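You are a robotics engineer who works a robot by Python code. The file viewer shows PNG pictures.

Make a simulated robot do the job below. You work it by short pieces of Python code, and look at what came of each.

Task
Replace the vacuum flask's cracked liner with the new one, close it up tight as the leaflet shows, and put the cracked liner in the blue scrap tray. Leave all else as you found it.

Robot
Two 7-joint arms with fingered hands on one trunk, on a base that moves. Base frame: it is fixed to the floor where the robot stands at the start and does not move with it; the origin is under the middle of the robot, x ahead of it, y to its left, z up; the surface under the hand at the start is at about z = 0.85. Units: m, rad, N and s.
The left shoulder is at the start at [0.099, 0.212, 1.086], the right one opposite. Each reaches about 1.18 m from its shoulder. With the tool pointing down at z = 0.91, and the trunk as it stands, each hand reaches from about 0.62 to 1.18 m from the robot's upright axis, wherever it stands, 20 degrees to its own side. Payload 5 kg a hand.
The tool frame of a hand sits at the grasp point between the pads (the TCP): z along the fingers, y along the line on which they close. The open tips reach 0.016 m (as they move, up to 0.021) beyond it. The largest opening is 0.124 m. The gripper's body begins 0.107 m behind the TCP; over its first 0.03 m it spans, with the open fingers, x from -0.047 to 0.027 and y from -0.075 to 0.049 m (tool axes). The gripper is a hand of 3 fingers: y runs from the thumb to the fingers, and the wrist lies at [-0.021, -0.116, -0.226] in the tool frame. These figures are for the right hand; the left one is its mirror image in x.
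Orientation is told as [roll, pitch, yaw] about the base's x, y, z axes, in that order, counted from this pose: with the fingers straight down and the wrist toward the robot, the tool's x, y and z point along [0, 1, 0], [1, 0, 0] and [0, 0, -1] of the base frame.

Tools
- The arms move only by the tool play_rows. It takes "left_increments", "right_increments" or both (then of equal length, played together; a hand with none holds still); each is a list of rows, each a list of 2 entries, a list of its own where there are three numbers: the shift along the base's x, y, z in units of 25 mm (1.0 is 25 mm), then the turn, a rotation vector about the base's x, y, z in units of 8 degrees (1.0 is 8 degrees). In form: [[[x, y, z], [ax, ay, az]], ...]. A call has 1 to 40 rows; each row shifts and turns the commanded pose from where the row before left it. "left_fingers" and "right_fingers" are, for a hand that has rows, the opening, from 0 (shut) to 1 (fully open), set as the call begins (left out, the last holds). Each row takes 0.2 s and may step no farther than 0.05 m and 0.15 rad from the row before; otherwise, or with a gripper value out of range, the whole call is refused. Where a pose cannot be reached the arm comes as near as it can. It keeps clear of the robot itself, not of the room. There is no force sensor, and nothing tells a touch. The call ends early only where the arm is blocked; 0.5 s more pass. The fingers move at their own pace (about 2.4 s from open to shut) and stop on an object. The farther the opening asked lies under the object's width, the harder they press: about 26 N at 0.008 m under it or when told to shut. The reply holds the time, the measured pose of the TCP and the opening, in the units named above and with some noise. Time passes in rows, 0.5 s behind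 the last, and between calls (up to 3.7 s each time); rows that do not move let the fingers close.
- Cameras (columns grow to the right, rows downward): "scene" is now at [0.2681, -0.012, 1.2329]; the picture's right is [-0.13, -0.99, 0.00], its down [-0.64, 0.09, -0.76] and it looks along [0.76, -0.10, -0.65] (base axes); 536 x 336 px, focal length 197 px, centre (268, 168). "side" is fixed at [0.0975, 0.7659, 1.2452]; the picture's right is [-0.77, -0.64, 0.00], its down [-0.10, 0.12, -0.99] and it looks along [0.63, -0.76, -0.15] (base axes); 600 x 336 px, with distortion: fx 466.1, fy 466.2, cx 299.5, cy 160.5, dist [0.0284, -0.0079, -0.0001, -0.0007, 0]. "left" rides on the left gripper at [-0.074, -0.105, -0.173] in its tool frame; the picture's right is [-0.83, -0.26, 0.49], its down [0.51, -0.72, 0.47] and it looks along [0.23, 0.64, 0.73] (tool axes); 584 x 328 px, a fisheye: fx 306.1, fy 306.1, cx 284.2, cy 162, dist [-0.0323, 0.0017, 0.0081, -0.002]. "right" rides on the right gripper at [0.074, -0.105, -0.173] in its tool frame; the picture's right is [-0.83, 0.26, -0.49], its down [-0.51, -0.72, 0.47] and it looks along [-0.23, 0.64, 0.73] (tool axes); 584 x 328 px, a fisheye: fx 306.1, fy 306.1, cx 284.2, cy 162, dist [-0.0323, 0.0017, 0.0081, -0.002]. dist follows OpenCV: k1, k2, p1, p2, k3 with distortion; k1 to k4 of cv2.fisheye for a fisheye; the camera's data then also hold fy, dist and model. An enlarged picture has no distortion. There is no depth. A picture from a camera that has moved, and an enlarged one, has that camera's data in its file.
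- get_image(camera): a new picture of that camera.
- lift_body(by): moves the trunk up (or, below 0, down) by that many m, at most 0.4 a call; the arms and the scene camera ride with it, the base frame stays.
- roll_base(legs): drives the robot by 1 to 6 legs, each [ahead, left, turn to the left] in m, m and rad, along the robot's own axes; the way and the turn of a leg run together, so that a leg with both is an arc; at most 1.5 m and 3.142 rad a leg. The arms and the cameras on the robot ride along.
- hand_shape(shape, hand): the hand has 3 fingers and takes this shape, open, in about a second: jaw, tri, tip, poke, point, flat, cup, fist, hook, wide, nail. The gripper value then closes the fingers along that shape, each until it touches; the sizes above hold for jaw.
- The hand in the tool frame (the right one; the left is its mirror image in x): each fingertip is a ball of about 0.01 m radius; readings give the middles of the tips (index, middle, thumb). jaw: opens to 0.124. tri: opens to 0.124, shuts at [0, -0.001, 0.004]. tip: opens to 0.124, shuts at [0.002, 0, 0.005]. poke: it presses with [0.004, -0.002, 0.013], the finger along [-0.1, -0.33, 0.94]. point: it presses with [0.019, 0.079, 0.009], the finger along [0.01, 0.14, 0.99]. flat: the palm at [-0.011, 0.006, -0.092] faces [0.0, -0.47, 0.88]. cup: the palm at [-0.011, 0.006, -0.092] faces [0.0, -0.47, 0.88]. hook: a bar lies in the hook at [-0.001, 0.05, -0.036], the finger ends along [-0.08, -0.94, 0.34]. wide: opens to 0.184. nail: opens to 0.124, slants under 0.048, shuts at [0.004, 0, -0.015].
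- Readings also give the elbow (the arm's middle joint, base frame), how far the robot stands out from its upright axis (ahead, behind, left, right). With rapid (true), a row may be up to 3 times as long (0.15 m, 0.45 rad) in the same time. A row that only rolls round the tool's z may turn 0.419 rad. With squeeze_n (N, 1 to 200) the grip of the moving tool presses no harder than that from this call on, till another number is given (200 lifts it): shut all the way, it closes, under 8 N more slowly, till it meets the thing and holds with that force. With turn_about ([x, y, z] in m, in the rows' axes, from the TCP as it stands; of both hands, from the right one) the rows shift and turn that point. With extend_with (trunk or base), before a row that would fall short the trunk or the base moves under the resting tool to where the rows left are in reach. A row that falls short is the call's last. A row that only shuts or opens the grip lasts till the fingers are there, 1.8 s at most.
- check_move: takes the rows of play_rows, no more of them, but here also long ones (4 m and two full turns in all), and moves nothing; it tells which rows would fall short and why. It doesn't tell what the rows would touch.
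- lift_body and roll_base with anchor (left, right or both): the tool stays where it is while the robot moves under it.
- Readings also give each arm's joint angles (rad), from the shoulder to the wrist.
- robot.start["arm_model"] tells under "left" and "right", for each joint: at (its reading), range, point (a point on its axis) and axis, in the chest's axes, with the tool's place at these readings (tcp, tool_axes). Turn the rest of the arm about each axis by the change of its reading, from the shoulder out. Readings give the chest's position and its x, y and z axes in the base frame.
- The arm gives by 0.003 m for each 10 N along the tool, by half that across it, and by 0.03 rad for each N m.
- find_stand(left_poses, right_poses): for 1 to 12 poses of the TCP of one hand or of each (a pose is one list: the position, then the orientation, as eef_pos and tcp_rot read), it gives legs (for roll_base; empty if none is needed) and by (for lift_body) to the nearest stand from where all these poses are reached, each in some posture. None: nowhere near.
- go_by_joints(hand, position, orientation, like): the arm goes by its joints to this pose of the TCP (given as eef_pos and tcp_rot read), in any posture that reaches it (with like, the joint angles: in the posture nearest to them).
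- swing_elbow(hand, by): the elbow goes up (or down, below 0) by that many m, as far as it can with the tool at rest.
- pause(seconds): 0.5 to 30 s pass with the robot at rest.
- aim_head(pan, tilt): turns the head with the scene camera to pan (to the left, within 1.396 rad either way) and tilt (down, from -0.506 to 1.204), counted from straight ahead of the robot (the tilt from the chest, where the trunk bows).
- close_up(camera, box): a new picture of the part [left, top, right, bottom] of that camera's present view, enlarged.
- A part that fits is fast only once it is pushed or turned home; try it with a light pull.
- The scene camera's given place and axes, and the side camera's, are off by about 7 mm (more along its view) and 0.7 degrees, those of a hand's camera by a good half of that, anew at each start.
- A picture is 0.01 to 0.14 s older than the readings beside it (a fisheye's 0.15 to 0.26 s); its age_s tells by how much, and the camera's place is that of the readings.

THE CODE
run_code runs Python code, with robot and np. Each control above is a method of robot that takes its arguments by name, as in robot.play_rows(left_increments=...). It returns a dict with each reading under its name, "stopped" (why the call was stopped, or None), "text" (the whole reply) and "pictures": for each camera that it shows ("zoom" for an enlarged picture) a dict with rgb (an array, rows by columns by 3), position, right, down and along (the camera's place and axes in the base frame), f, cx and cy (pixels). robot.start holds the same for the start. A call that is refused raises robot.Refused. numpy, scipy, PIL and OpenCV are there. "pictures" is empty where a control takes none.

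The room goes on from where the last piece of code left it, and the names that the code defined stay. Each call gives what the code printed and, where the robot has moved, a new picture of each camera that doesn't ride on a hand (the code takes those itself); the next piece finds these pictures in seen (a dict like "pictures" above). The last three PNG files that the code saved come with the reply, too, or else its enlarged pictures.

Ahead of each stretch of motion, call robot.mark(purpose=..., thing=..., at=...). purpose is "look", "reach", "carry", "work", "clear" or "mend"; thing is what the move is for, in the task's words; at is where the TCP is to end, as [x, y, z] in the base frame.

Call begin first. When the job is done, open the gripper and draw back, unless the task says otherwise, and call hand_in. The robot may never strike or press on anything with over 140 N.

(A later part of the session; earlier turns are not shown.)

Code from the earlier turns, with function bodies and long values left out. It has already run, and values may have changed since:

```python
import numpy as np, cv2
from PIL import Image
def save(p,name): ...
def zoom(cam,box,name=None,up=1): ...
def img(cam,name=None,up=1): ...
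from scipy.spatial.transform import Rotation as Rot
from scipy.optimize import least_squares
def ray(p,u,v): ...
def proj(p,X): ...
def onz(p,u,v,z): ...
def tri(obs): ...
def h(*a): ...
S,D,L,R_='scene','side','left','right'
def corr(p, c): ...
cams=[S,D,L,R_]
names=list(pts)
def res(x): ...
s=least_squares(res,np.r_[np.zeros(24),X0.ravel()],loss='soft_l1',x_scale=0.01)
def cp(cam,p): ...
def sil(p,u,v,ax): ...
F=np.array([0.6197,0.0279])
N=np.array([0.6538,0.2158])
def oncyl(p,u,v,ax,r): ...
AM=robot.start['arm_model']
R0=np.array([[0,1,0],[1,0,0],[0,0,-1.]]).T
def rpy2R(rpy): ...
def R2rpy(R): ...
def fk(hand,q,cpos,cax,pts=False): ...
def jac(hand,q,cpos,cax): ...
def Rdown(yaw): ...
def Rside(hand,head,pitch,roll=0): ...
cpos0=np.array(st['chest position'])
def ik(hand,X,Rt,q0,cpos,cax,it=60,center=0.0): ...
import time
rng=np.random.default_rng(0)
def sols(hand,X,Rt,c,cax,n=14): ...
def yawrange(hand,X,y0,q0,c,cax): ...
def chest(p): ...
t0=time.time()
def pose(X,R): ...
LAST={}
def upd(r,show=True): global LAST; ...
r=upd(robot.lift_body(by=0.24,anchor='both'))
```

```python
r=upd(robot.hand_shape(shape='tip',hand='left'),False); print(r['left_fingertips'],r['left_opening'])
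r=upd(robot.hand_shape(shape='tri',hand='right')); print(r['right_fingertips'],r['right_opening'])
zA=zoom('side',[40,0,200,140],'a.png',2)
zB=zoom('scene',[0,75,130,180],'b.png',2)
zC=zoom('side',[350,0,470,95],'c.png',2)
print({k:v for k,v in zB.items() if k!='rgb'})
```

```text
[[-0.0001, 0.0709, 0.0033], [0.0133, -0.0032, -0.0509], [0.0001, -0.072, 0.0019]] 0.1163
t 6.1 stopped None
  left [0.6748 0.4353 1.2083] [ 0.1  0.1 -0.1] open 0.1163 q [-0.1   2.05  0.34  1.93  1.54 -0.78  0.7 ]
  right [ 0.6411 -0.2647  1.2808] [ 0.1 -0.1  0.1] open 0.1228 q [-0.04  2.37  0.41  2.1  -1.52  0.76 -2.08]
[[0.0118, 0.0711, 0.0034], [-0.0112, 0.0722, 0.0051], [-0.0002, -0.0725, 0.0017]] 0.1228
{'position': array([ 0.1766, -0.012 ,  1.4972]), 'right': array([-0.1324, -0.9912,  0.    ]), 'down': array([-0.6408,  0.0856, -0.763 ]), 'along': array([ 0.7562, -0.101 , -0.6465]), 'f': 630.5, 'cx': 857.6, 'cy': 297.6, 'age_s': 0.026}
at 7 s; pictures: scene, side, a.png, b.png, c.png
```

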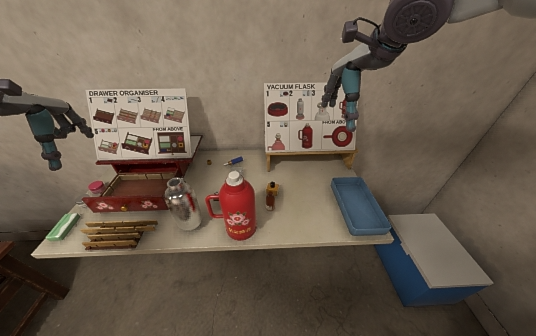

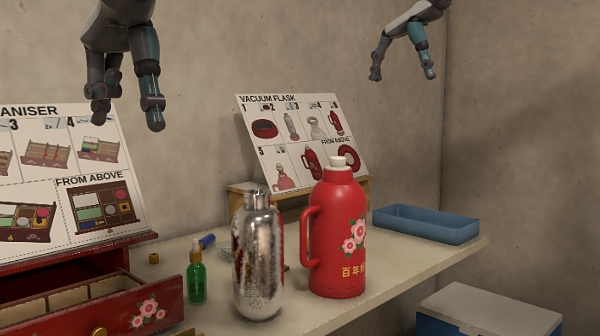

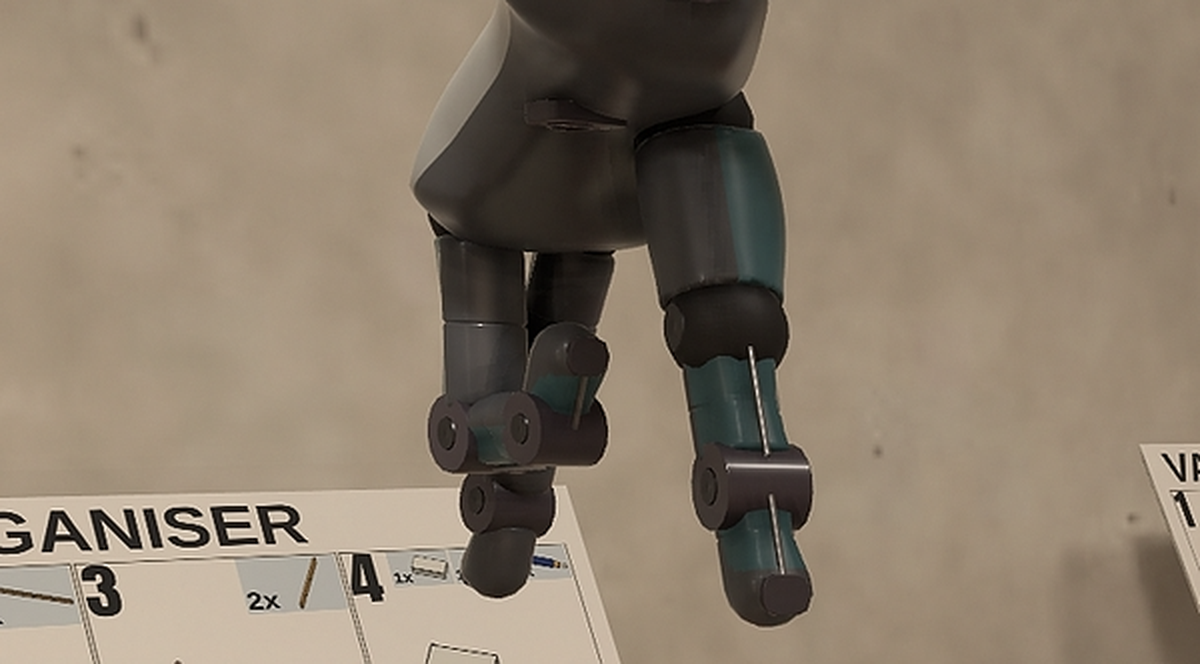

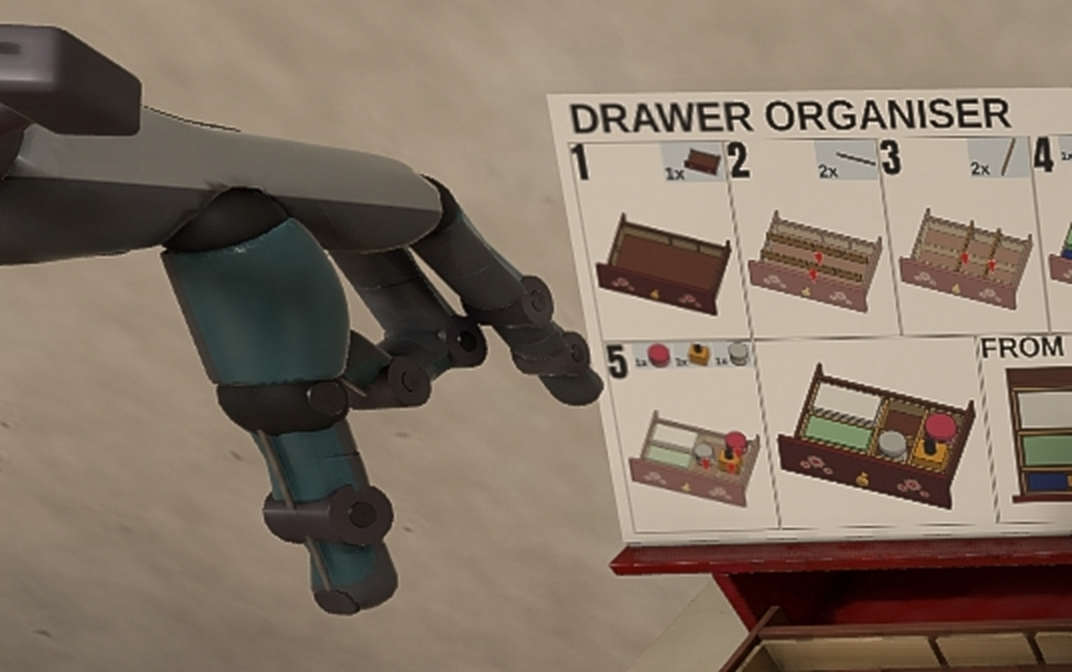

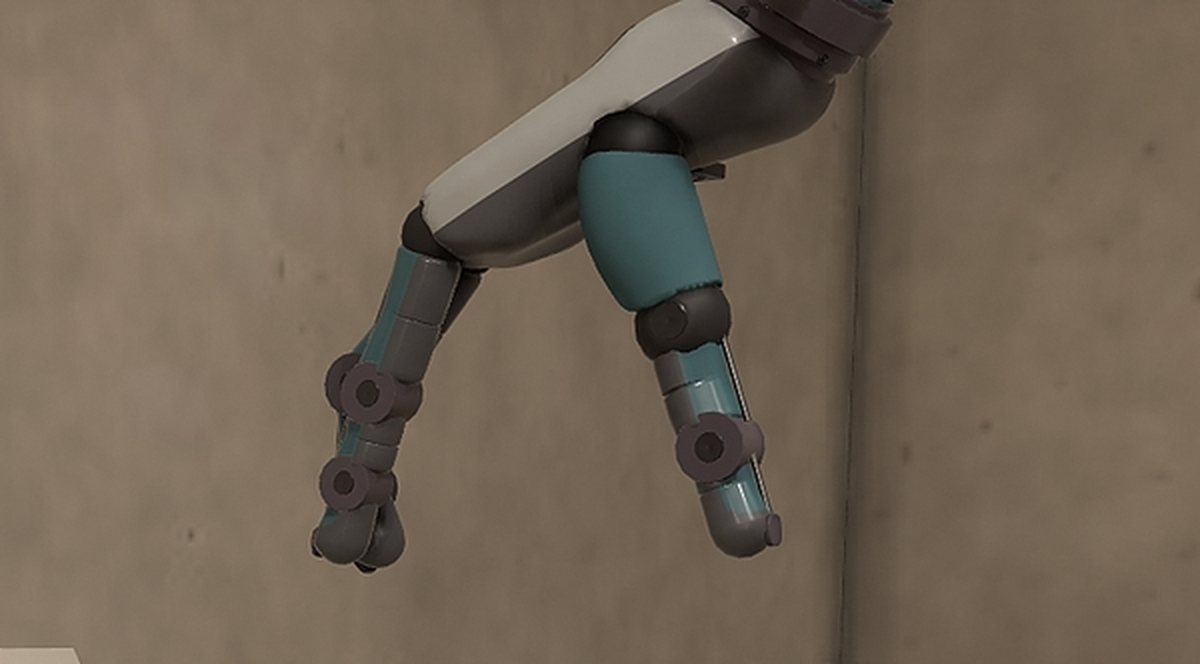

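```python
def CH(): return np.array(LAST['chest position']),np.array(LAST['chest axes'])
c0,ca=CH()
for dx,dy in [(0,0),(-.08,0),(-.15,0),(-.08,-.1),(-.15,-.1),(-.08,.08)]:
    c=c0+[dx,dy,0];print(dx,dy)
    q,e,P=ik('left',np.r_[F,1.1],Rdown(0),LAST['left_joint angles'],c,ca,center=.1)
    print('  cur',e.round(4),yawrange('left',np.r_[F,1.1],0,q,c,ca),q.round(2),P[3].round(2))
    for q,P in sols('left',np.r_[F,1.1],Rdown(0),c,ca,8): print('  L',yawrange('left',np.r_[F,1.1],0,q,c,ca),q.round(2),P[3].round(2))
    for q,P in sols('right',np.r_[F,.868],Rside('right',35,17),c,ca,8): print('  R',q.round(2),P[3].round(2))
```

```text
0 0
  cur 0.0 [-120, 10] [-0.92  2.52  1.17  2.18  1.02 -1.26  1.69] [0.43 0.47 1.46]
  L [-60, 290] [ 2.49  0.48 -2.29  2.18 -2.06  1.01 -1.29] [0.41 0.41 1.57]
  L [-240, 110] [ 2.47  0.5  -2.26  2.18  1.08 -1.03  1.83] [0.41 0.42 1.56]
  L [-60, 10] [-0.92  2.52  1.16  2.18 -2.12  1.26 -1.45] [0.43 0.47 1.46]
  L [-240, 110] [ 1.26  0.5  -0.89  2.18  0.6  -1.92  1.1 ] [0.41 0.42 1.1 ]
  R [ 1.3   0.5  -1.96  1.97 -0.48 -1.67 -2.95] [ 0.4  -0.41  1.08]
  R [-0.03 -0.34 -0.22  1.97 -0.71 -0.37  1.71] [-0.07 -0.04  0.89]
  R [ 0.67  0.51 -1.22  1.97 -0.8  -1.31  2.86] [ 0.21 -0.42  0.93]
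-0.08 0
  cur 0.0001 [-90, 0] [-1.09  2.52  1.34  1.98  1.01 -1.29  1.48] [0.36 0.46 1.4 ]
  L [-220, 120] [ 2.09  0.62 -1.85  1.98  1.02 -1.26  1.5 ] [0.36 0.46 1.41]
  L [-90, 0] [-1.09  2.52  1.34  1.98  1.01 -1.29  1.48] [0.36 0.46 1.4 ]
  L [-20, 20] [ 0.88 -0.32 -0.13  1.98 -0.35 -1.93 -0.01] [0.24 0.06 0.97]
  R [ 1.72  0.25 -2.4   1.82 -0.09 -1.63 -2.5 ] [ 0.42 -0.31  1.23]
  R [ 0.36  0.15 -0.61  1.82 -0.86 -0.83  2.42] [ 0.02 -0.26  0.86]
  R [ 0.23 -0.07 -0.39  1.82  2.29  0.61 -0.99] [-0.04 -0.16  0.85]
-0.15 0
  cur 0.0203 [0, 0] [-1.1   2.52  1.34  1.83  1.03 -1.17  1.36] [0.29 0.46 1.39]
  L [-210, 40] [ 1.01 -0.11 -0.24  1.79 -0.1  -1.88  0.22] [0.23 0.15 0.99]
  L [-210, 130] [ 1.64  0.56 -1.28  1.79  0.82 -1.51  1.14] [0.31 0.44 1.24]
  L [-40, 310] [ 1.69  0.57 -1.35  1.78 -2.29  1.47 -1.97] [0.31 0.44 1.26]
  L [-210, 130] [ 2.22  0.52 -2.03  1.79  1.13 -1.06  1.45] [0.3  0.42 1.46]
  R [ 1.41  0.44 -1.91  1.68 -0.34 -1.4  -2.9 ] [ 0.29 -0.39  1.12]
  R [ 0.35 -0.17 -0.28  1.68  2.36  0.53 -1.11] [-0.05 -0.12  0.86]
  R [ 0.39 -0.05 -0.4   1.68 -0.82 -0.63  2.2 ] [-0.03 -0.18  0.86]
-0.08 -0.1
  cur 0.0001 [-130, 40] [-0.64  2.51  0.76  2.03  1.11 -0.87  1.57] [0.3  0.38 1.54]
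  L [-220, 120] [ 1.17  0.59 -0.69  2.03  0.61 -1.78  0.83] [0.29 0.36 1.09]
  L [-10, 40] [ 0.9  -0.31  0.08  2.03 -0.33 -1.94 -0.22] [ 0.25 -0.03  0.97]
  L [0, 0] [ 0.9  -0.35  0.11  2.03  2.77  1.92  2.88] [ 0.25 -0.05  0.98]
  L [-130, 40] [-0.64  2.51  0.76  2.03  1.11 -0.87  1.57] [0.3  0.38 1.54]
  R [ 0.21 -0.31 -0.38  1.7  -1.09 -0.54  2.16] [-0.04 -0.15  0.88]
  R [ 1.44  0.24 -2.02  1.7  -0.25 -1.62 -2.85] [ 0.38 -0.4   1.12]
-0.15 -0.1
  cur 0.0002 [-100, 30] [-0.77  2.52  0.88  1.84  1.18 -0.88  1.4 ] [0.26 0.37 1.51]
  L [-200, 130] [ 1.11  0.36 -0.47  1.84  0.4  -1.81  0.54] [0.24 0.26 1.04]
  L [-100, 30] [-0.77  2.51  0.89  1.84  1.18 -0.88  1.4 ] [0.26 0.37 1.5 ]
  L [0, 0] [ 1.   -0.35  0.17  1.84  2.77  1.82  2.89] [ 0.21 -0.05  1.01]
  L [-40, 310] [ 2.37  0.63 -2.26  1.84 -1.96  0.88 -1.74] [0.26 0.37 1.51]
  R [ 0.36 -0.33 -0.31  1.56 -1.06 -0.52  2.16] [-0.05 -0.15  0.88]
  R [ 0.37 -0.29 -0.35  1.56  2.09  0.56 -0.94] [-0.04 -0.16  0.88]
-0.08 0.08
  cur 0.0587 [0, 0] [-1.1   2.52  1.36  2.01  0.98 -1.21  1.53] [0.36 0.54 1.39]
  L [-220, 10] [ 0.92 -0.26 -0.33  1.9  -0.28 -1.95  0.23] [0.25 0.16 0.98]
  R [ 0.15 -0.34 -0.01  1.89 -0.23 -0.39  1.28] [-0.07  0.03  0.88]
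  R [ 0.27  0.17 -0.43  1.89 -0.73 -0.69  2.28] [-0.02 -0.2   0.86]
  R [ 0.18 -0.07 -0.22  1.89  2.55  0.51 -1.25] [-0.06 -0.09  0.85]
  R [ 1.32  0.65 -1.87  1.89 -0.48 -1.42 -2.93] [ 0.3  -0.39  1.11]
at 7 s; pictures: none, as the robot has not moved
```

```python
from scipy.spatial.transform import Slerp
def interp(Xa,Ra,Xb,Rb,n):
    rv=Rot.from_matrix(Rb@Ra.T).as_rotvec()
    return [(np.array(Xa)+(np.array(Xb)-Xa)*t,Rot.from_rotvec(rv*t).as_matrix()@Ra) for t in np.linspace(0,1,n+1)[1:]]
def follow(hand,q,keys,c,ca,n=12):
    X,Rr=fk(hand,q,c,ca)
    for nm,Xb,Rb in keys:
        mx=0;me=0
        for Xi,Ri in interp(X,Rr,Xb,Rb,n):
            q2,e,P=ik(hand,Xi,Ri,q,c,ca,center=.1,it=15); mx=max(mx,np.abs(q2-q).max());me=max(me,e);q=q2
        print('    ',nm,'err',round(me,4),'step',round(mx,2),q.round(2),P[3].round(2)); X,Rr=np.array(Xb),Rb
    return q
c=c0+[-.13,0,0]
for seed in ([0.36,0.15,-0.61,1.82,-0.86,-0.83,2.42],[0.36,0.15,-0.61,1.82,2.3,0.83,-0.7]):
    q,e,P=ik('right',np.r_[F,.868],Rside('right',35,17),seed,c,ca,center=.1);print(q.round(2),e)
    for ty in (-96,84):
        follow('right',q,[('old',np.r_[F,.98],Rside('right',35,0)),('mid',[.55,-.25,1.08],Rside('right',35 if ty<0 else 70,45)),('tray',[.657,-.45,.9],Rdown(ty)),('mid',[.52,-.1,1.08],Rside('right',35,25)),('new',np.r_[N,.96],Rside('right',30,0))],c,ca)
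q,e,P=ik('left',np.r_[F,1.1],Rdown(0),[1.9,0.56,-1.6,1.8,1,-1.3,1.3],c,ca,center=.1);print(q)
follow('left',q,[('stop',[.63,-.21,.89],Rdown(-30)),('f',np.r_[F,1.09],Rdown(-30)),('up',np.r_[F,1.32],Rdown(-30)),('ov',[.79,-.245,1.3],Rdown(-30)),('dn',[.79,-.245,1.06],Rdown(-30))],c,ca)
```

```text
[ 0.43  0.11 -0.57  1.72 -0.83 -0.77  2.39] 2.4945293622226392e-05
     old err 0.0 step 0.03 [ 0.33 -0.12 -0.34  1.81 -0.98 -0.46  2.38] [-0.04 -0.14  0.86]
     mid err 0.0 step 0.17 [ 0.57  0.45 -0.14  2.3   0.09 -1.58  1.55] [ 0.06 -0.42  0.92]
     tray err 0.0 step 0.13 [ 0.97  0.23 -0.05  1.31 -0.47 -1.94  1.39] [ 0.23 -0.32  0.99]
     mid err 0.0 step 0.17 [ 0.34  0.03 -0.25  2.37 -0.31 -1.22  1.56] [-0.03 -0.22  0.85]
     new err 0.0 step 0.15 [ 0.58 -0.23 -0.68  1.39 -1.4  -0.84  2.9 ] [ 0.07 -0.08  0.89]
     old err 0.0 step 0.03 [ 0.33 -0.12 -0.34  1.81 -0.98 -0.46  2.38] [-0.04 -0.14  0.86]
     mid err 0.0 step 0.23 [ 0.7   1.1  -0.42  2.13  0.88 -0.89  1.41] [ 0.03 -0.63  1.13]
     tray err 0.0 step 0.34 [ 1.29  0.77 -0.83  0.9   1.71 -1.5  -1.52] [ 0.23 -0.53  1.15]
     mid err 0.0 step 0.83 [ 0.38  0.15 -0.31  2.37 -0.31 -1.26  1.69] [-0.02 -0.27  0.86]
     new err 0.0 step 0.15 [ 0.58 -0.22 -0.68  1.39 -1.4  -0.85  2.9 ] [ 0.07 -0.09  0.89]
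[ 0.45  0.14 -0.61  1.72  2.32  0.81 -0.71] 4.271730986493684e-06
     old err 0.0 step 0.02 [ 0.47  0.16 -0.62  1.81  2.13  0.75 -0.43] [ 0.02 -0.27  0.87]
     mid err 0.0344 step 0.55 [ 0.64 -0.35  0.27  2.29  2.81  1.53 -2.42] [ 0.09 -0.06  0.92]
     tray err 0.0027 step 0.13 [ 1.03 -0.11  0.44  1.31  2.13  1.68 -2.04] [ 0.25 -0.17  1.  ]
     mid err 0.0057 step 0.45 [ 0.38  0.18 -0.33  2.37  2.81  1.28 -1.41] [-0.03 -0.23  0.85]
     new err 0.0 step 0.14 [ 0.63 -0.16 -0.77  1.39  1.82  0.93 -0.22] [ 0.09 -0.11  0.9 ]
     old err 0.0 step 0.02 [ 0.47  0.16 -0.62  1.81  2.13  0.75 -0.43] [ 0.02 -0.27  0.87]
     mid err 0.0593 step 1.18 [ 2.33  1.2  -2.52  2.06  2.81  0.29 -0.11] [ 0.1  -0.65  1.39]
     tray err 0.042 step 0.45 [ 1.49  0.85 -1.32  0.9   2.06 -1.34 -1.57] [ 0.23 -0.55  1.21]
     mid err 0.0322 step 1.24 [ 0.38  0.18 -0.33  2.37  2.81  1.28 -1.4 ] [-0.03 -0.23  0.85]
     new err 0.0 step 0.14 [ 0.63 -0.16 -0.77  1.39  1.82  0.93 -0.22] [ 0.09 -0.11  0.9 ]
[ 1.8971  0.6054 -1.6151  1.842   0.9614 -1.3443  1.3198]
     stop err 0.0 step 0.06 [ 1.56  0.19 -1.59  1.4   0.79 -0.98  0.89] [0.36 0.27 1.18]
     f err 0.0 step 0.05 [ 1.69  0.67 -1.36  1.8   1.08 -1.16  0.64] [0.3  0.48 1.27]
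     up err 0.0 step 0.03 [ 1.98  0.62 -1.27  1.69  1.37 -1.38  0.57] [0.32 0.46 1.39]
     ov err 0.0 step 0.17 [ 2.03 -0.15 -1.33  0.63  1.32 -1.21  0.27] [0.37 0.11 1.41]
     dn err 0.0 step 0.04 [ 1.75 -0.08 -1.4   0.79  1.13 -1.    0.39] [0.38 0.14 1.28]
at 7 s; pictures: none, as the robot has not moved
```

```python
robot.mark(purpose='reach',thing='vacuum flask',at=[0.61,0.02,0.868])
r=upd(robot.roll_base(legs=[[-0.12,-0.015,0]])); print(r['robot x, y, heading'],r['chest position'])
r=upd(robot.hand_shape(shape='tri',hand='left'),False); print(r['left_fingertips'],r['left_opening'])
r=upd(robot.hand_shape(shape='jaw',hand='right'),False); print(r['right_fingertips'],r['right_opening'])
c,ca=CH()
def jpath(hand,qb,n=10):
    qa=np.array(LAST[hand+'_joint angles'])
    for t in np.linspace(0,1,n+1):
        X,Rr,P=fk(hand,qa+(qb-qa)*t,c,ca,True); print('  ',X.round(2),'z',Rr[:,2].round(2),'elbow',P[3].round(2),'wrist',P[5].round(2))
Rh=Rside('right',35,17)
XR=np.r_[F,.93]-0.17*np.array([np.cos(.61),np.sin(.61),0])
qR,e,P=ik('right',XR,Rh,[0.36,0.15,-0.61,1.82,-0.86,-0.83,2.42],c,ca,center=.1);print(XR,qR,e);jpath('right',qR)
qL,e,P=ik('left',np.array([.6,.08,1.24]),Rdown(-110),[1.9,0.56,-1.6,1.8,1,-1.3,-.3],c,ca,center=.1);print(qL,e);jpath('left',qL)
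```

```text
t 8.9 stopped None
  left [0.5592 0.4211 1.2092] [ 0.1  0.1 -0.2] open 0.1163 q [-0.1   2.05  0.33  1.93  1.54 -0.78  0.71]
  right [ 0.5238 -0.2794  1.2799] [ 0.1 -0.1  0. ] open 0.1223 q [-0.04  2.37  0.41  2.1  -1.52  0.76 -2.08]
[-0.1147, -0.0171, -0.005] [-0.0948, -0.0158, 1.3351]
[[-0.0126, 0.0688, 0.0047], [0.0132, 0.0618, 0.0053], [0.0001, -0.072, 0.0019]] 0.1185
[[0.0089, 0.0711, 0.0039], [-0.0166, 0.0726, 0.0051], [-0.0002, -0.0725, 0.0017]] 0.1237
[ 0.4804 -0.0695  0.93  ] [ 0.1521  0.3137 -0.5403  2.191  -0.7499 -0.8944  2.3029] 2.7347714575442862e-05
   [ 0.52 -0.28  1.28] z [ 0. -0. -1.] elbow [ 0.07 -0.55  1.65] wrist [ 0.41 -0.3   1.5 ]
   [ 0.53 -0.29  1.26] z [ 0.07  0.56 -0.82] elbow [ 0.04 -0.62  1.58] wrist [ 0.4  -0.39  1.46]
   [ 0.54 -0.31  1.25] z [ 0.29  0.88 -0.39] elbow [ 0.01 -0.67  1.5 ] wrist [ 0.38 -0.45  1.39]
   [ 0.55 -0.34  1.24] z [0.57 0.81 0.09] elbow [-0.02 -0.7   1.41] wrist [ 0.36 -0.49  1.31]
   [ 0.56 -0.38  1.2 ] z [0.82 0.45 0.36] elbow [-0.04 -0.71  1.31] wrist [ 0.34 -0.5   1.23]
   [ 0.55 -0.4   1.13] z [0.95 0.01 0.3 ] elbow [-0.07 -0.69  1.21] wrist [ 0.31 -0.48  1.14]
   [ 0.54 -0.39  1.05] z [ 0.97 -0.26 -0.01] elbow [-0.09 -0.66  1.12] wrist [ 0.29 -0.44  1.07]
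   [ 0.52 -0.33  0.98] z [ 0.9  -0.23 -0.37] elbow [-0.1  -0.61  1.04] wrist [ 0.27 -0.37  1.01]
   [ 0.51 -0.25  0.94] z [ 0.82  0.04 -0.58] elbow [-0.11 -0.54  0.96] wrist [ 0.26 -0.29  0.97]
   [ 0.49 -0.16  0.92] z [ 0.77  0.36 -0.53] elbow [-0.11 -0.45  0.91] wrist [ 0.24 -0.2   0.96]
   [ 0.48 -0.07  0.93] z [ 0.78  0.55 -0.29] elbow [-0.11 -0.36  0.87] wrist [ 0.23 -0.1   0.98]
[ 1.6575  0.5408 -0.9039  1.4097  1.8724 -1.7623 -0.9752] 5.494461418803245e-05
   [0.56 0.42 1.21] z [-0. -0. -1.] elbow [0.05 0.61 1.53] wrist [0.44 0.44 1.43]
   [0.53 0.5  1.21] z [-0.01 -0.01 -1.  ] elbow [-0.    0.65  1.48] wrist [0.42 0.52 1.44]
   [0.51 0.55 1.19] z [-0.05 -0.06 -1.  ] elbow [-0.03  0.67  1.41] wrist [0.4  0.58 1.42]
   [0.49 0.56 1.15] z [-0.09 -0.13 -0.99] elbow [-0.04  0.67  1.34] wrist [0.4  0.62 1.38]
   [0.5  0.54 1.12] z [-0.13 -0.19 -0.97] elbow [-0.02  0.67  1.28] wrist [0.41 0.63 1.34]
   [0.51 0.49 1.09] z [-0.17 -0.23 -0.96] elbow [0.02 0.65 1.22] wrist [0.45 0.61 1.31]
   [0.54 0.42 1.09] z [-0.19 -0.24 -0.95] elbow [0.08 0.63 1.18] wrist [0.5  0.56 1.3 ]
   [0.57 0.34 1.1 ] z [-0.2  -0.21 -0.96] elbow [0.15 0.59 1.17] wrist [0.56 0.49 1.31]
   [0.59 0.25 1.14] z [-0.17 -0.16 -0.97] elbow [0.22 0.54 1.17] wrist [0.61 0.4  1.34]
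   [0.6  0.16 1.18] z [-0.1  -0.08 -0.99] elbow [0.29 0.48 1.21] wrist [0.65 0.3  1.4 ]
   [0.6  0.08 1.24] z [ 0. -0. -1.] elbow [0.34 0.42 1.26] wrist [0.66 0.18 1.47]
at 11 s; pictures: scene, side
```

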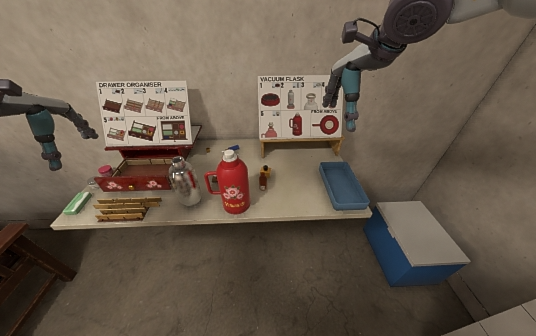

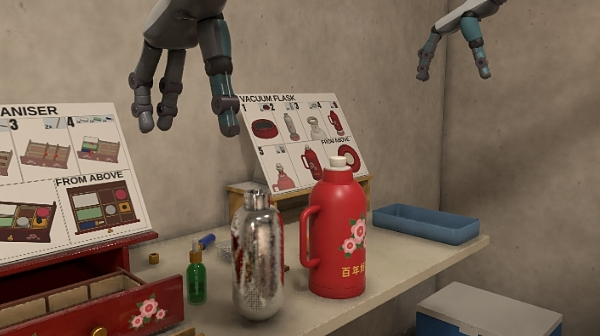

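```python
def TCP(hand,r=None):
    r=r or LAST; return np.array(r[hand+'_eef_pos']),rpy2R(r[hand+'_tcp_rot'])
def tips(hand,r=None):
    r=r or LAST; X,Rr=TCP(hand,r); return X+np.array(r[hand+'_fingertips'])@Rr.T
def circ(ctr,r,z,n=72): a=np.linspace(0,2*np.pi,n); return np.c_[ctr[0]+r*np.cos(a),ctr[1]+r*np.sin(a),np.full(n,z)]
def over(p,name,balls=(),lines=(),up=2,br=0.01):
    im=cv2.resize(p['rgb'],None,fx=up,fy=up,interpolation=cv2.INTER_CUBIC)
    for b in balls:
        d=b-p['position'];d/=np.linalg.norm(d);e1=np.cross(d,[0,0,1.]);e1/=np.linalg.norm(e1);e2=np.cross(d,e1);a=np.linspace(0,2*np.pi,40)
        lines=list(lines)+[b+br*(np.outer(np.cos(a),e1)+np.outer(np.sin(a),e2))]
    for l in lines:
        uv=proj(p,l)*up-0.5; cv2.polylines(im,[np.round(uv*16).astype(np.int32)],False,(0,255,0),1,cv2.LINE_AA,4)
    Image.fromarray(im).save(name)
zD=zoom('side',[110,60,260,145]); over(cp(D,zD),'a.png',tips('left'))
zE=zoom('side',[400,30,510,92]); over(cp(D,zE),'b.png',tips('right'))
zF=zoom('scene',[300,75,390,135]); over(cp(S,zF),'c.png',tips('right'))
RD=dict(LAST)
print(proj(cp(D,zD),tips('left'))*2,proj(cp(D,zE),tips('right'))*2,proj(cp(S,zF),tips('right'))*2)
```

```text
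[[448.3123 482.8374]
 [313.0499 489.686 ]
 [947.4842 506.4475]] [[242.0837 484.7592]
 [286.6293 492.9108]
 [924.2565 460.511 ]] [[315.7441 321.5095]
 [406.3064 319.0976]
 [600.6799 574.3416]]
at 11 s; pictures: a.png, b.png, c.png
```

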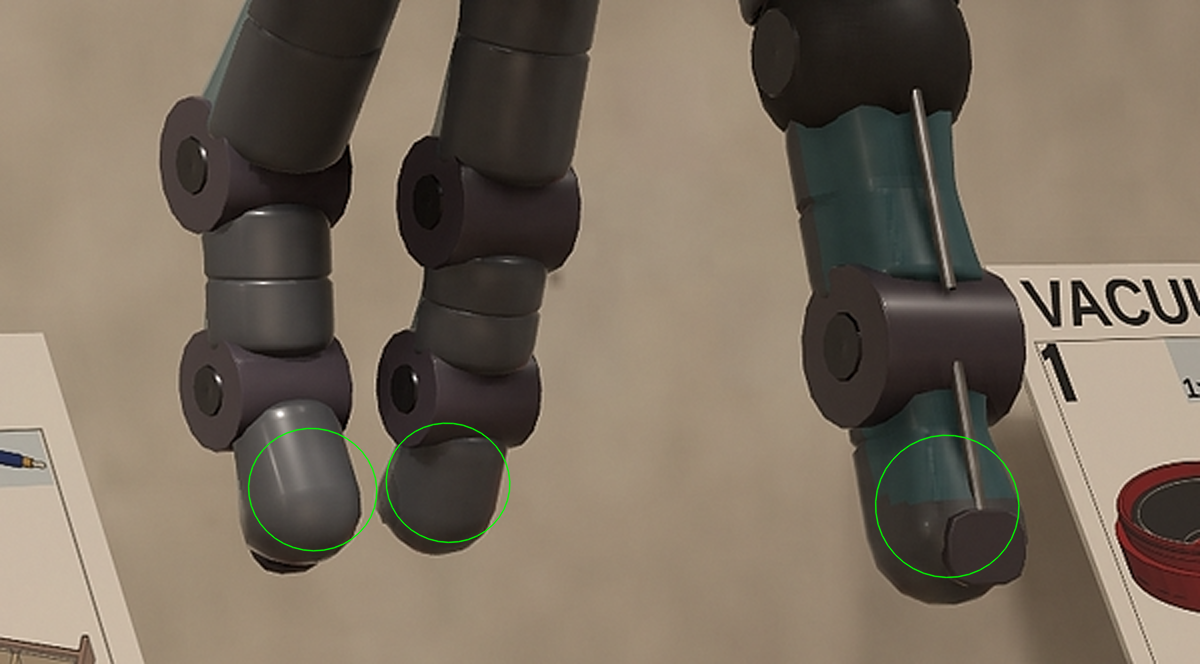

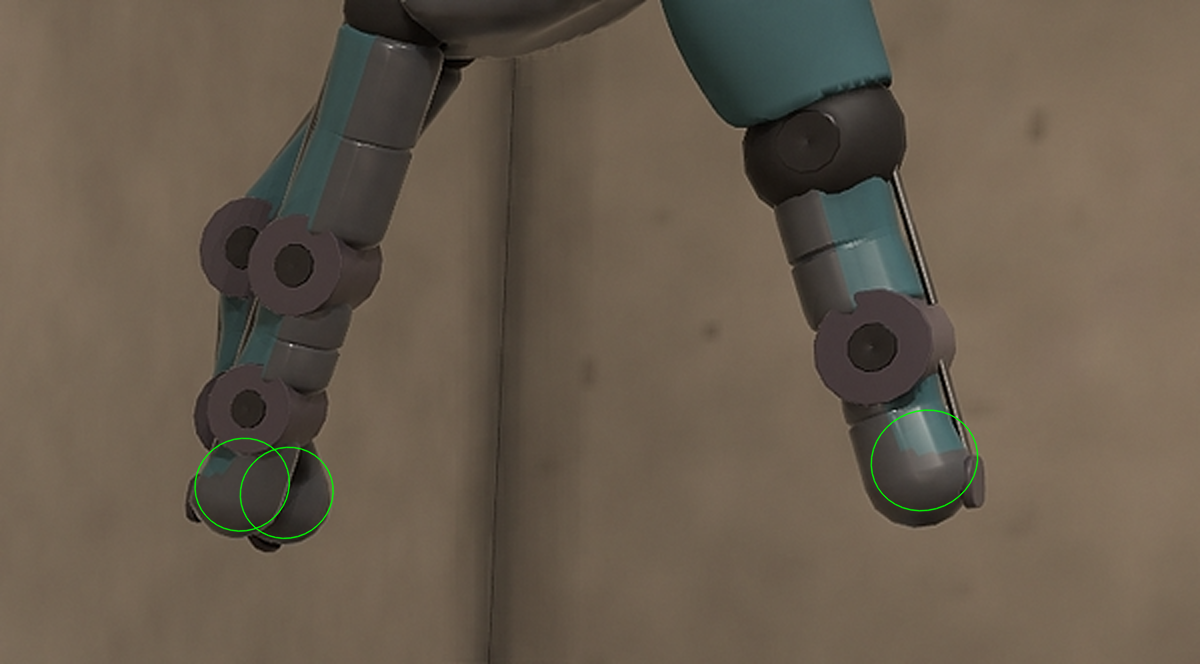

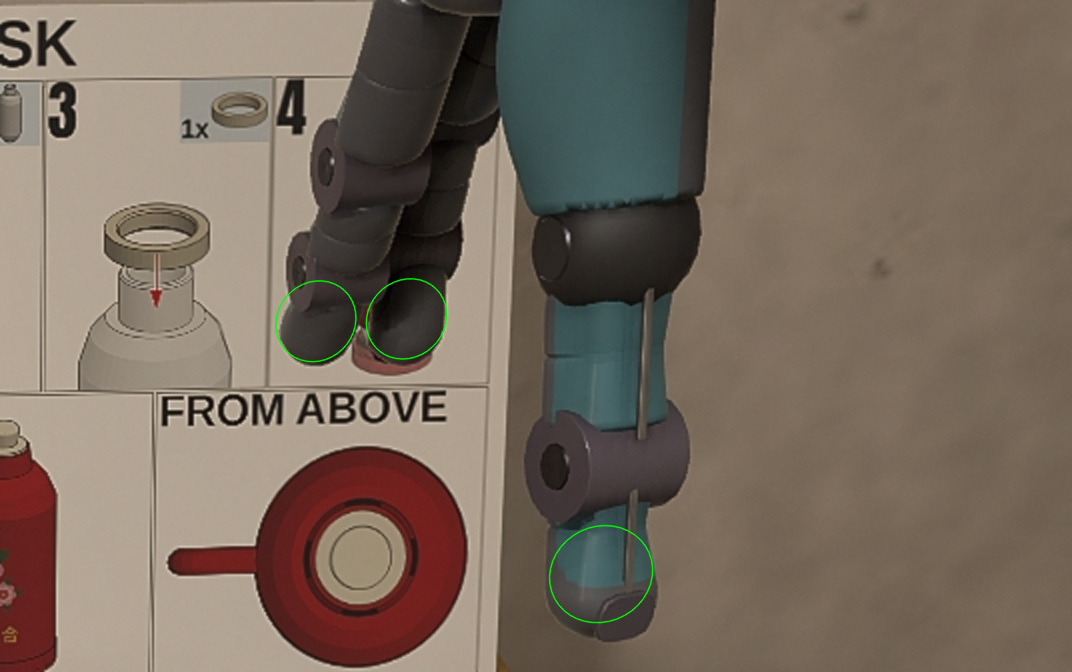

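```python
tl=tips('left',RD);tr=tips('right',RD)
fixed=[(D,zD,437,497,tl[0]),(D,zD,300,507,tl[1]),(D,zD,940,528,tl[2]),(D,zE,241,493,tr[0]),(D,zE,287,498,tr[1]),(D,zE,917,472,tr[2]),(S,zF,315,326,tr[0]),(S,zF,407,324,tr[1]),(S,zF,598,586,tr[2])]
a=np.array([0.675,0.435,1.2083])+np.array([[-0.0001,0.0709,0.0033],[0.0001,-0.072,0.0019]])@R0.T
b=np.array([0.6415,-0.2643,1.2802])+np.array([[0.0118,0.0711,0.0034],[-0.0112,0.0722,0.0051],[-0.0002,-0.0725,0.0017]])@R0.T
fixed+=[(D,zA,499,564,a[0]),(D,zA,760,586,a[1]),(D,zC,340,539,b[0]),(D,zC,380,541,b[1]),(D,zC,734,526,b[2]),(S,zB,573,380,a[0]),(S,zB,356,578,a[1])]
def res2(x):
    r=list(res(x)); C={c:x[6*i:6*i+6] for i,c in enumerate(cams)}
    for c_,p,u,v,X in fixed:
        sg=0.0012*p['f']/((X-p['position'])@p['along'])
        r+=list((proj(corr(p,C[c_]),X)[0]-h(u,v))/sg)
    return np.array(r)
s2=least_squares(res2,s.x,loss='soft_l1',x_scale=0.01)
CAL={c_:s2.x[6*i:6*i+6] for i,c_ in enumerate(cams)};print(CAL);print(res2(s2.x)[-2*len(fixed):].round(1))
PT=dict(zip(names,s2.x[24:].reshape(-1,3)))
for n in ('stop','liner','oil','black','rack1','fl1'):print(n,PT[n])
F=PT['stop'][:2].copy();N=PT['liner'][:2].copy()
zb2=cp(D,zoom('side',[295,255,375,305]))
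print([sil(zb2,*h(u,v),F) for u,v in [(243,285),(1007,300)]])
for nm,u,v in [('seam',630,452),('line',630,548),('bottom',630,585),('rubber',630,596)]: print(nm,oncyl(zb2,*h(u,v),F,0.057))
zz=cp(S,zoom('scene',[150,135,290,225]))
over(zz,'a.png',lines=[circ(F,.058,.868),circ(F,.057,.847),circ(F,.0165,PT['stop'][2]),circ(F,.028,PT['stop'][2]-.021),circ(N,.0215,PT['liner'][2])])
```

```text
{'scene': array([ 0.0025, -0.0061, -0.0013,  0.0052,  0.0008, -0.0042]), 'side': array([ 0.0024, -0.0037,  0.0025,  0.0021, -0.0057, -0.0002]), 'left': array([-0.0011, -0.0011,  0.0003,  0.0015,  0.003 ,  0.004 ]), 'right': array([-0.0014,  0.0025, -0.0005, -0.0019, -0.0058, -0.0022])}
[-0.  -0.2  0.1 -0.6 -0.6 -0.5 -0.4 -0.  -0.7  0.5  0.8 -0.2 -0.1  0.1 -0.5 -0.   0.  -0.8 -0.4  0.6  1.7 -0.5  1.3 -0.4 -1.4  0.8  2.4 -0.1  0.4  1.3  0.
 -0.2]
stop [0.6183 0.0273 1.1156]
liner [0.6526 0.2147 1.0758]
oil [ 0.6926 -0.0929  0.944 ]
black [ 0.7797 -0.1147  0.908 ]
rack1 [0.7512 0.0212 0.8576]
fl1 [0.5614 0.0311 0.9805]
[(-0.0572, 0.873), (0.0583, 0.8746)]
seam [0.5839 0.0728 0.8722]
line [0.5838 0.0727 0.8576]
bottom [0.5837 0.0727 0.852 ]
rubber [0.5837 0.0726 0.8503]
at 11 s; pictures: a.png
```

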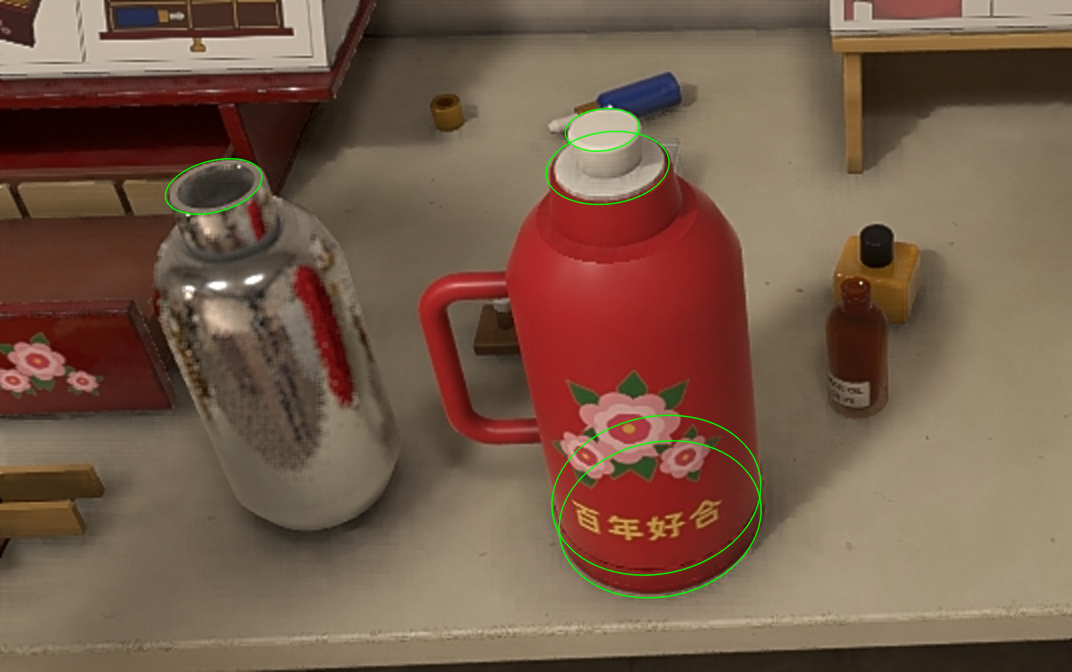

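```python
CMD={hd:TCP(hd) for hd in ('left','right')}
def plan(start,keys,win=2.0):
    # keys: (X,R,v per row,w per row); corners rounded over about win rows
    Xs=[np.array(start[0],float)];Qs=[Rot.from_matrix(start[1]).as_quat()];Xa,Ra=start;sub=10
    for k in keys:
        Xb,Rb=np.array(k[0],float),k[1]; v=k[2] if len(k)>2 else .035; w=k[3] if len(k)>3 else .13
        ang=np.linalg.norm(Rot.from_matrix(Rb@Ra.T).as_rotvec())
        n=max(1,int(np.ceil(sub*max(np.linalg.norm(Xb-Xa)/v,ang/w))))
        for X,Rr in interp(Xa,Ra,Xb,Rb,n):
            q=Rot.from_matrix(Rr).as_quat(); Xs.append(X);Qs.append(q if q@Qs[-1]>0 else -q)
        Xa,Ra=Xb,Rb
    A=np.c_[Xs,Qs];m=max(1,int(win*sub))
    A=np.r_[np.repeat(A[:1],m-1,0),A,np.repeat(A[-1:],m-1,0)]
    B=np.stack([np.convolve(A[:,i],np.ones(m)/m,'valid') for i in range(7)],1)
    n=int(np.ceil((len(B)-1)/sub)); t=np.linspace(0,len(B)-1,n+1)[1:]
    B=np.stack([np.interp(t,np.arange(len(B)),B[:,i]) for i in range(7)],1)
    return [(b[:3],Rot.from_quat(b[3:]).as_matrix()) for b in B]
def torows(start,poses):
    rows=[];Xa,Ra=start
    for X,Rr in poses:
        rows.append([((X-Xa)/.025).tolist(),(Rot.from_matrix(Rr@Ra.T).as_rotvec()/np.radians(8)).tolist()]);Xa,Ra=X,Rr
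    return rows
def play(left=None,right=None,lf=None,rf=None,check=False,show=True,**kw):
    P={'left':left,'right':right};P={k:list(v) for k,v in P.items() if v is not None}
    n=max(len(v) for v in P.values())
    for k in P: P[k]=P[k]+[P[k][-1]]*(n-len(P[k]))
    if check:
        idx=np.unique(np.linspace(0,n-1,min(n,40)).round().astype(int))
        r=robot.check_move(**{k+'_increments':torows(CMD[k],[P[k][i] for i in idx]) for k in P});print(n,'rows:',r['text']);return r
    for i in range(0,n,40):
        a={k+'_increments':torows(CMD[k],P[k][i:i+40]) for k in P}
        if lf is not None:a['left_fingers']=float(lf)
        if rf is not None:a['right_fingers']=float(rf)
        r=robot.play_rows(**a,**kw); upd(r,show and (i+40>=n or r['stopped'] is not None))
        if r['stopped']:
            print(r['text'])
            for k in P: CMD[k]=TCP(k)
            return r
        for k in P: CMD[k]=P[k][min(i+40,n)-1]
    if show:
        for k in P:
            X,Rr=TCP(k);print('  ',k,'off mm',((X-CMD[k][0])*1000).round(1),'deg',np.degrees(Rot.from_matrix(Rr@CMD[k][1].T).as_rotvec()).round(1))
    return r
def hold(hand,n=1): return [CMD[hand]]*n
def gbj(hand,X,Rr,like):
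    r=robot.go_by_joints(hand=hand,position=list(map(float,X)),orientation=list(map(float,R2rpy(Rr))),like=list(map(float,like)))
    upd(r); CMD[hand]=(np.array(X,float),Rr) if not r['stopped'] else TCP(hand); return r
F=np.array([0.6185,0.027])
Rh=Rside('right',35,15,-6.5); u35=np.array([np.cos(np.radians(35)),np.sin(np.radians(35)),0]); l35=np.array([-u35[1],u35[0],0])
tp=np.array(LAST['right_fingertips'])@Rh.T; print('tips along,left,up',np.c_[tp@u35,tp@l35,tp[:,2]])
XH=np.r_[F,0.8635]-0.015*u35
XR=XH-0.15*u35+[0,0,.06]
qR,e,P=ik('right',XR,Rh,qR,c,ca,center=.1);print(XR,qR,e)
robot.mark(purpose='reach',thing="vacuum flask's base",at=XH.tolist())
gbj('right',XR,Rh,qR)
XL=np.array([.612,.045,1.23]);qL,e,P=ik('left',XL,Rdown(-140),[2.1,0.6,-1.6,1.4,2.3,-1.3,-1.7],c,ca,center=.1);print(qL,e,P[3])
```

```text
tips along,left,up [[ 0.0081 -0.0696  0.0153]
 [ 0.0028 -0.074  -0.0093]
 [-0.0005  0.072  -0.0086]]
[ 0.4833 -0.0676  0.9235] [ 0.1204  0.2936 -0.5137  2.1408 -0.8822 -0.756   2.3304] 2.3548380298856685e-05
t 18.2 stopped None
  left [0.5593 0.4203 1.2087] [ 0.1  0.1 -0.2] open 0.1229 q [-0.1   2.05  0.33  1.93  1.54 -0.78  0.7 ]
  right [ 0.4835 -0.0672  0.9235] [ 74.8  -6.2 -53.1] open 0.1237 q [ 0.65  0.72 -1.18  2.14 -0.84 -1.27  2.83]
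[ 2.1589  0.4357 -1.8148  1.1777  2.4962 -1.6617 -1.7047] 0.00016400601594377396 [0.3572 0.3654 1.4486]
at 18 s; pictures: scene, side
```

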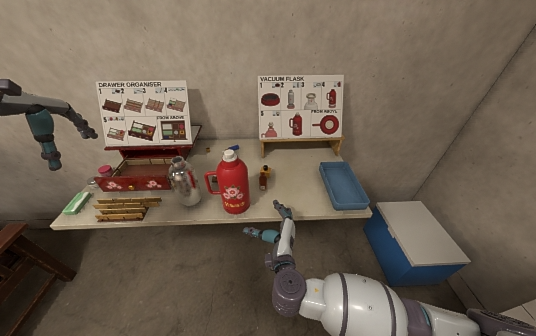

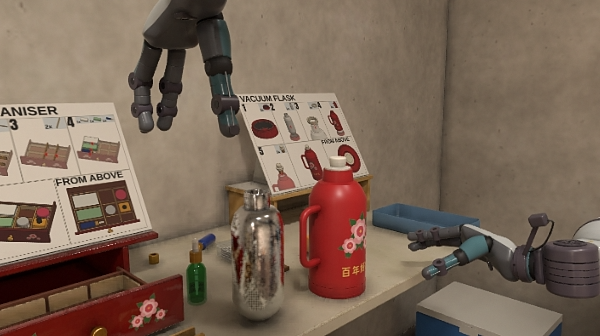

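```python
XH=np.r_[F,0.8725]-0.015*u35
robot.mark(purpose='reach',thing='stopper',at=[F[0],F[1],1.11])
gbj('left',XL,Rdown(-140),qL)
ZT=0.850
def flasklines(F): return [circ(F,.058,ZT+.022),circ(F,.057,ZT+.002),circ(F,.0165,1.1156),circ(F,.028,1.095)]
pr=img('right');pl=img('left')
over(cp(R_,pr),'a.png',lines=flasklines(F));over(cp(L,pl),'b.png',lines=flasklines(F)+[circ(N,.0215,1.076)])
```

```text
t 26.2 stopped None
  left [0.6102 0.0457 1.2302] [  -0.1   -0.2 -139.9] open 0.1229 q [ 2.1   0.45 -1.69  1.18  2.41 -1.7  -1.65]
  right [ 0.4833 -0.0672  0.9238] [ 74.8  -6.2 -53.1] open 0.1237 q [ 0.65  0.72 -1.18  2.15 -0.84 -1.27  2.83]
at 26 s; pictures: scene, side, a.png, b.png
```

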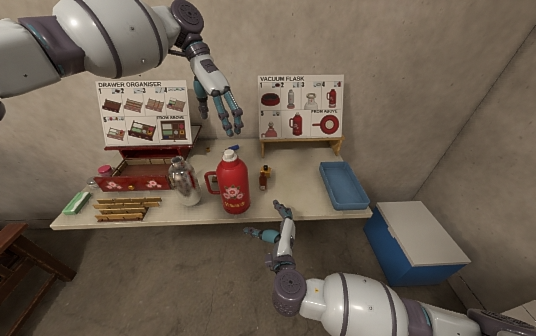

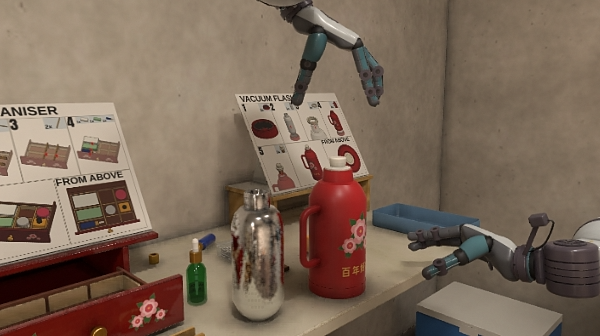

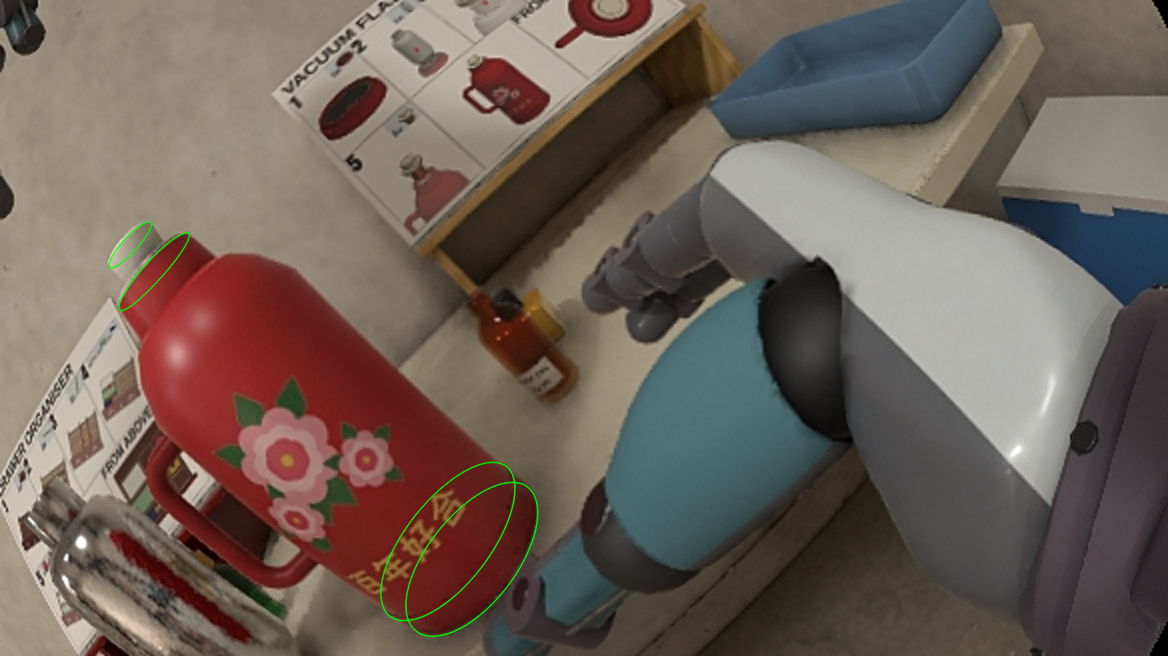

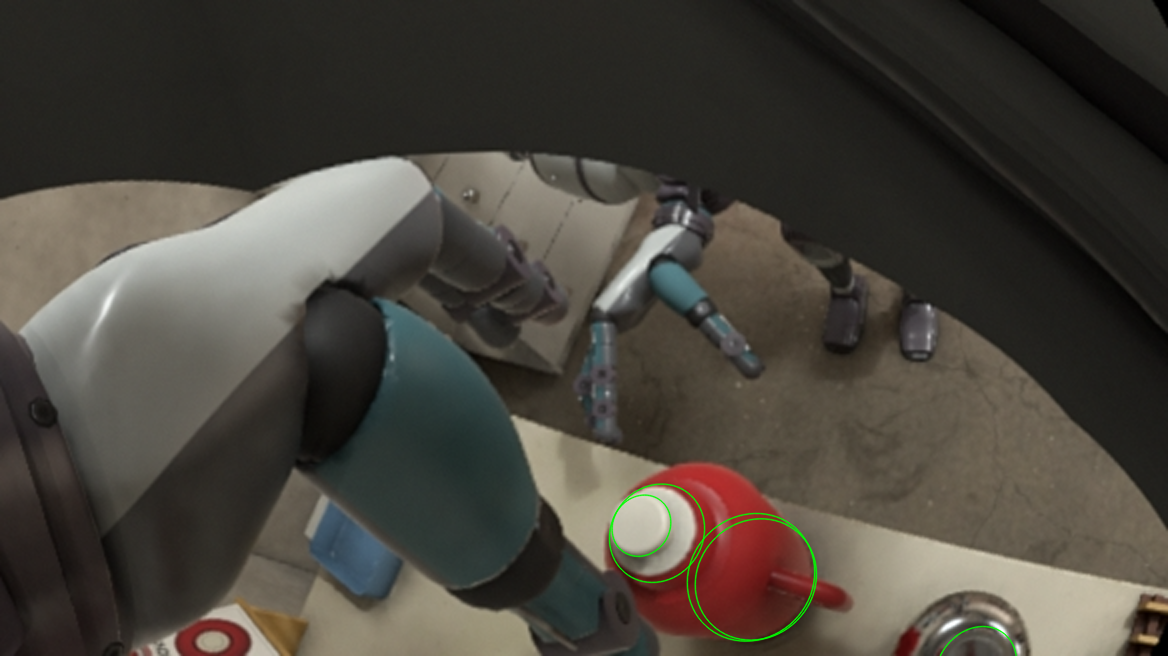

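```python
pR=plan(CMD['right'],[(XH-0.06*u35+[0,0,.003],Rh,.03),(XH,Rh,.015)])
play(right=pR,check=True)
def twist(F,z0,z1,y0,y1,step=20,off=np.zeros(3)):
    n=int(np.ceil(abs(y1-y0)/step))+1; t=np.linspace(0,1,n+1)[1:]
    # gentle start and end
    a=1.0/n; s_=np.where(t<a,t*t/(2*a),np.where(t>1-a,1-a-(1-t)**2/(2*a),t-a/2))/(1-a)
    return [(np.r_[F,z0+(z1-z0)*k]-Rdown(y0+(y1-y0)*k)@off,Rdown(y0+(y1-y0)*k)) for k in s_]
pL=plan(CMD['left'],[(np.r_[F,1.15],Rdown(-170)),(np.r_[F,1.114],Rdown(-170),.015)])
play(left=pL+twist(F,1.114,1.117,-170,115),check=True)
```

```text
10 rows: every row is in reach
right fingertips at the last pose, as now bent (base frame): [[0.653, -0.034, 0.887], [0.651, -0.04, 0.864], [0.565, 0.077, 0.864]]
25 rows: every row is in reach
left fingertips at the last pose, as now bent (base frame): [[0.601, 0.094, 1.112], [0.578, 0.086, 1.112], [0.649, -0.038, 1.115]]
at 26 s; pictures: scene, side
```

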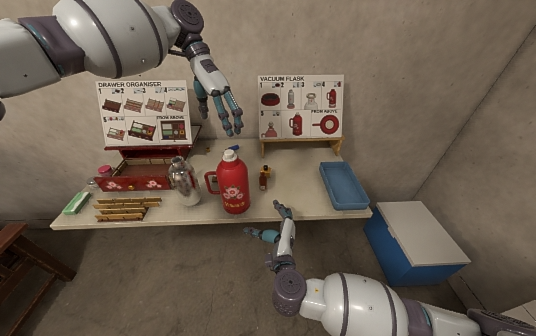

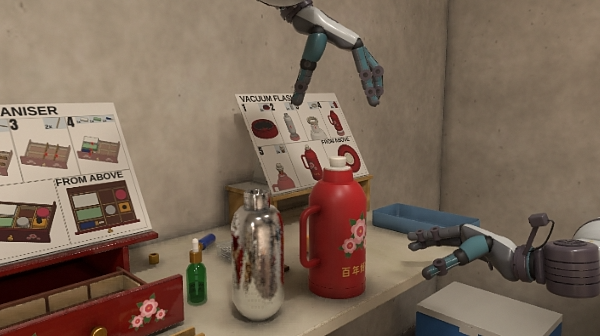

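```python
robot.mark(purpose='reach',thing="vacuum flask's base and stopper",at=XH.tolist())
pL=plan(CMD['left'],[(np.r_[F,1.15],Rdown(-170),.02),(np.r_[F,1.118],Rdown(-170),.012)])
r=play(left=pL,right=pR,lf=0.45,rf=1.0)
print(r['left_fingertips'],tips('left'));print(tips('right'))
over(cp(D,zoom('side',[280,245,420,323])),'a.png',lines=flasklines(F)[:1])
over(cp(D,zoom('side',[290,130,390,186])),'b.png',tips('left'))
over(cp(S,zoom('scene',[195,140,295,240])),'c.png',tips('right'))
```

```text
t 28.7 stopped None
  left [0.6199 0.0273 1.1175] [   0.2    0.1 -170. ] open 0.0562 q [ 1.96  0.3  -1.72  1.07  2.24 -1.88 -2.14]
  right [0.6065 0.0168 0.873 ] [ 74.8  -6.2 -53.1] open 0.1237 q [ 0.65  0.39 -1.    1.75 -0.87 -1.03  2.76]
   left off mm [ 1.4  0.3 -0.5] deg [-0.2 -0.2  0. ]
   right off mm [ 0.3 -1.6  0.5] deg [0.  0.1 0.2]
[[-0.0117, 0.0375, 0.0049], [0.0119, 0.038, 0.0049], [0.0004, -0.039, 0.0037]] [[0.581  0.0323 1.1125]
 [0.5846 0.009  1.1126]
 [0.6584 0.0337 1.1139]]
[[ 0.6531 -0.0359  0.8873]
 [ 0.6514 -0.0421  0.8636]
 [ 0.5645  0.0753  0.8646]]
at 29 s; pictures: scene, side, a.png, b.png, c.png
```

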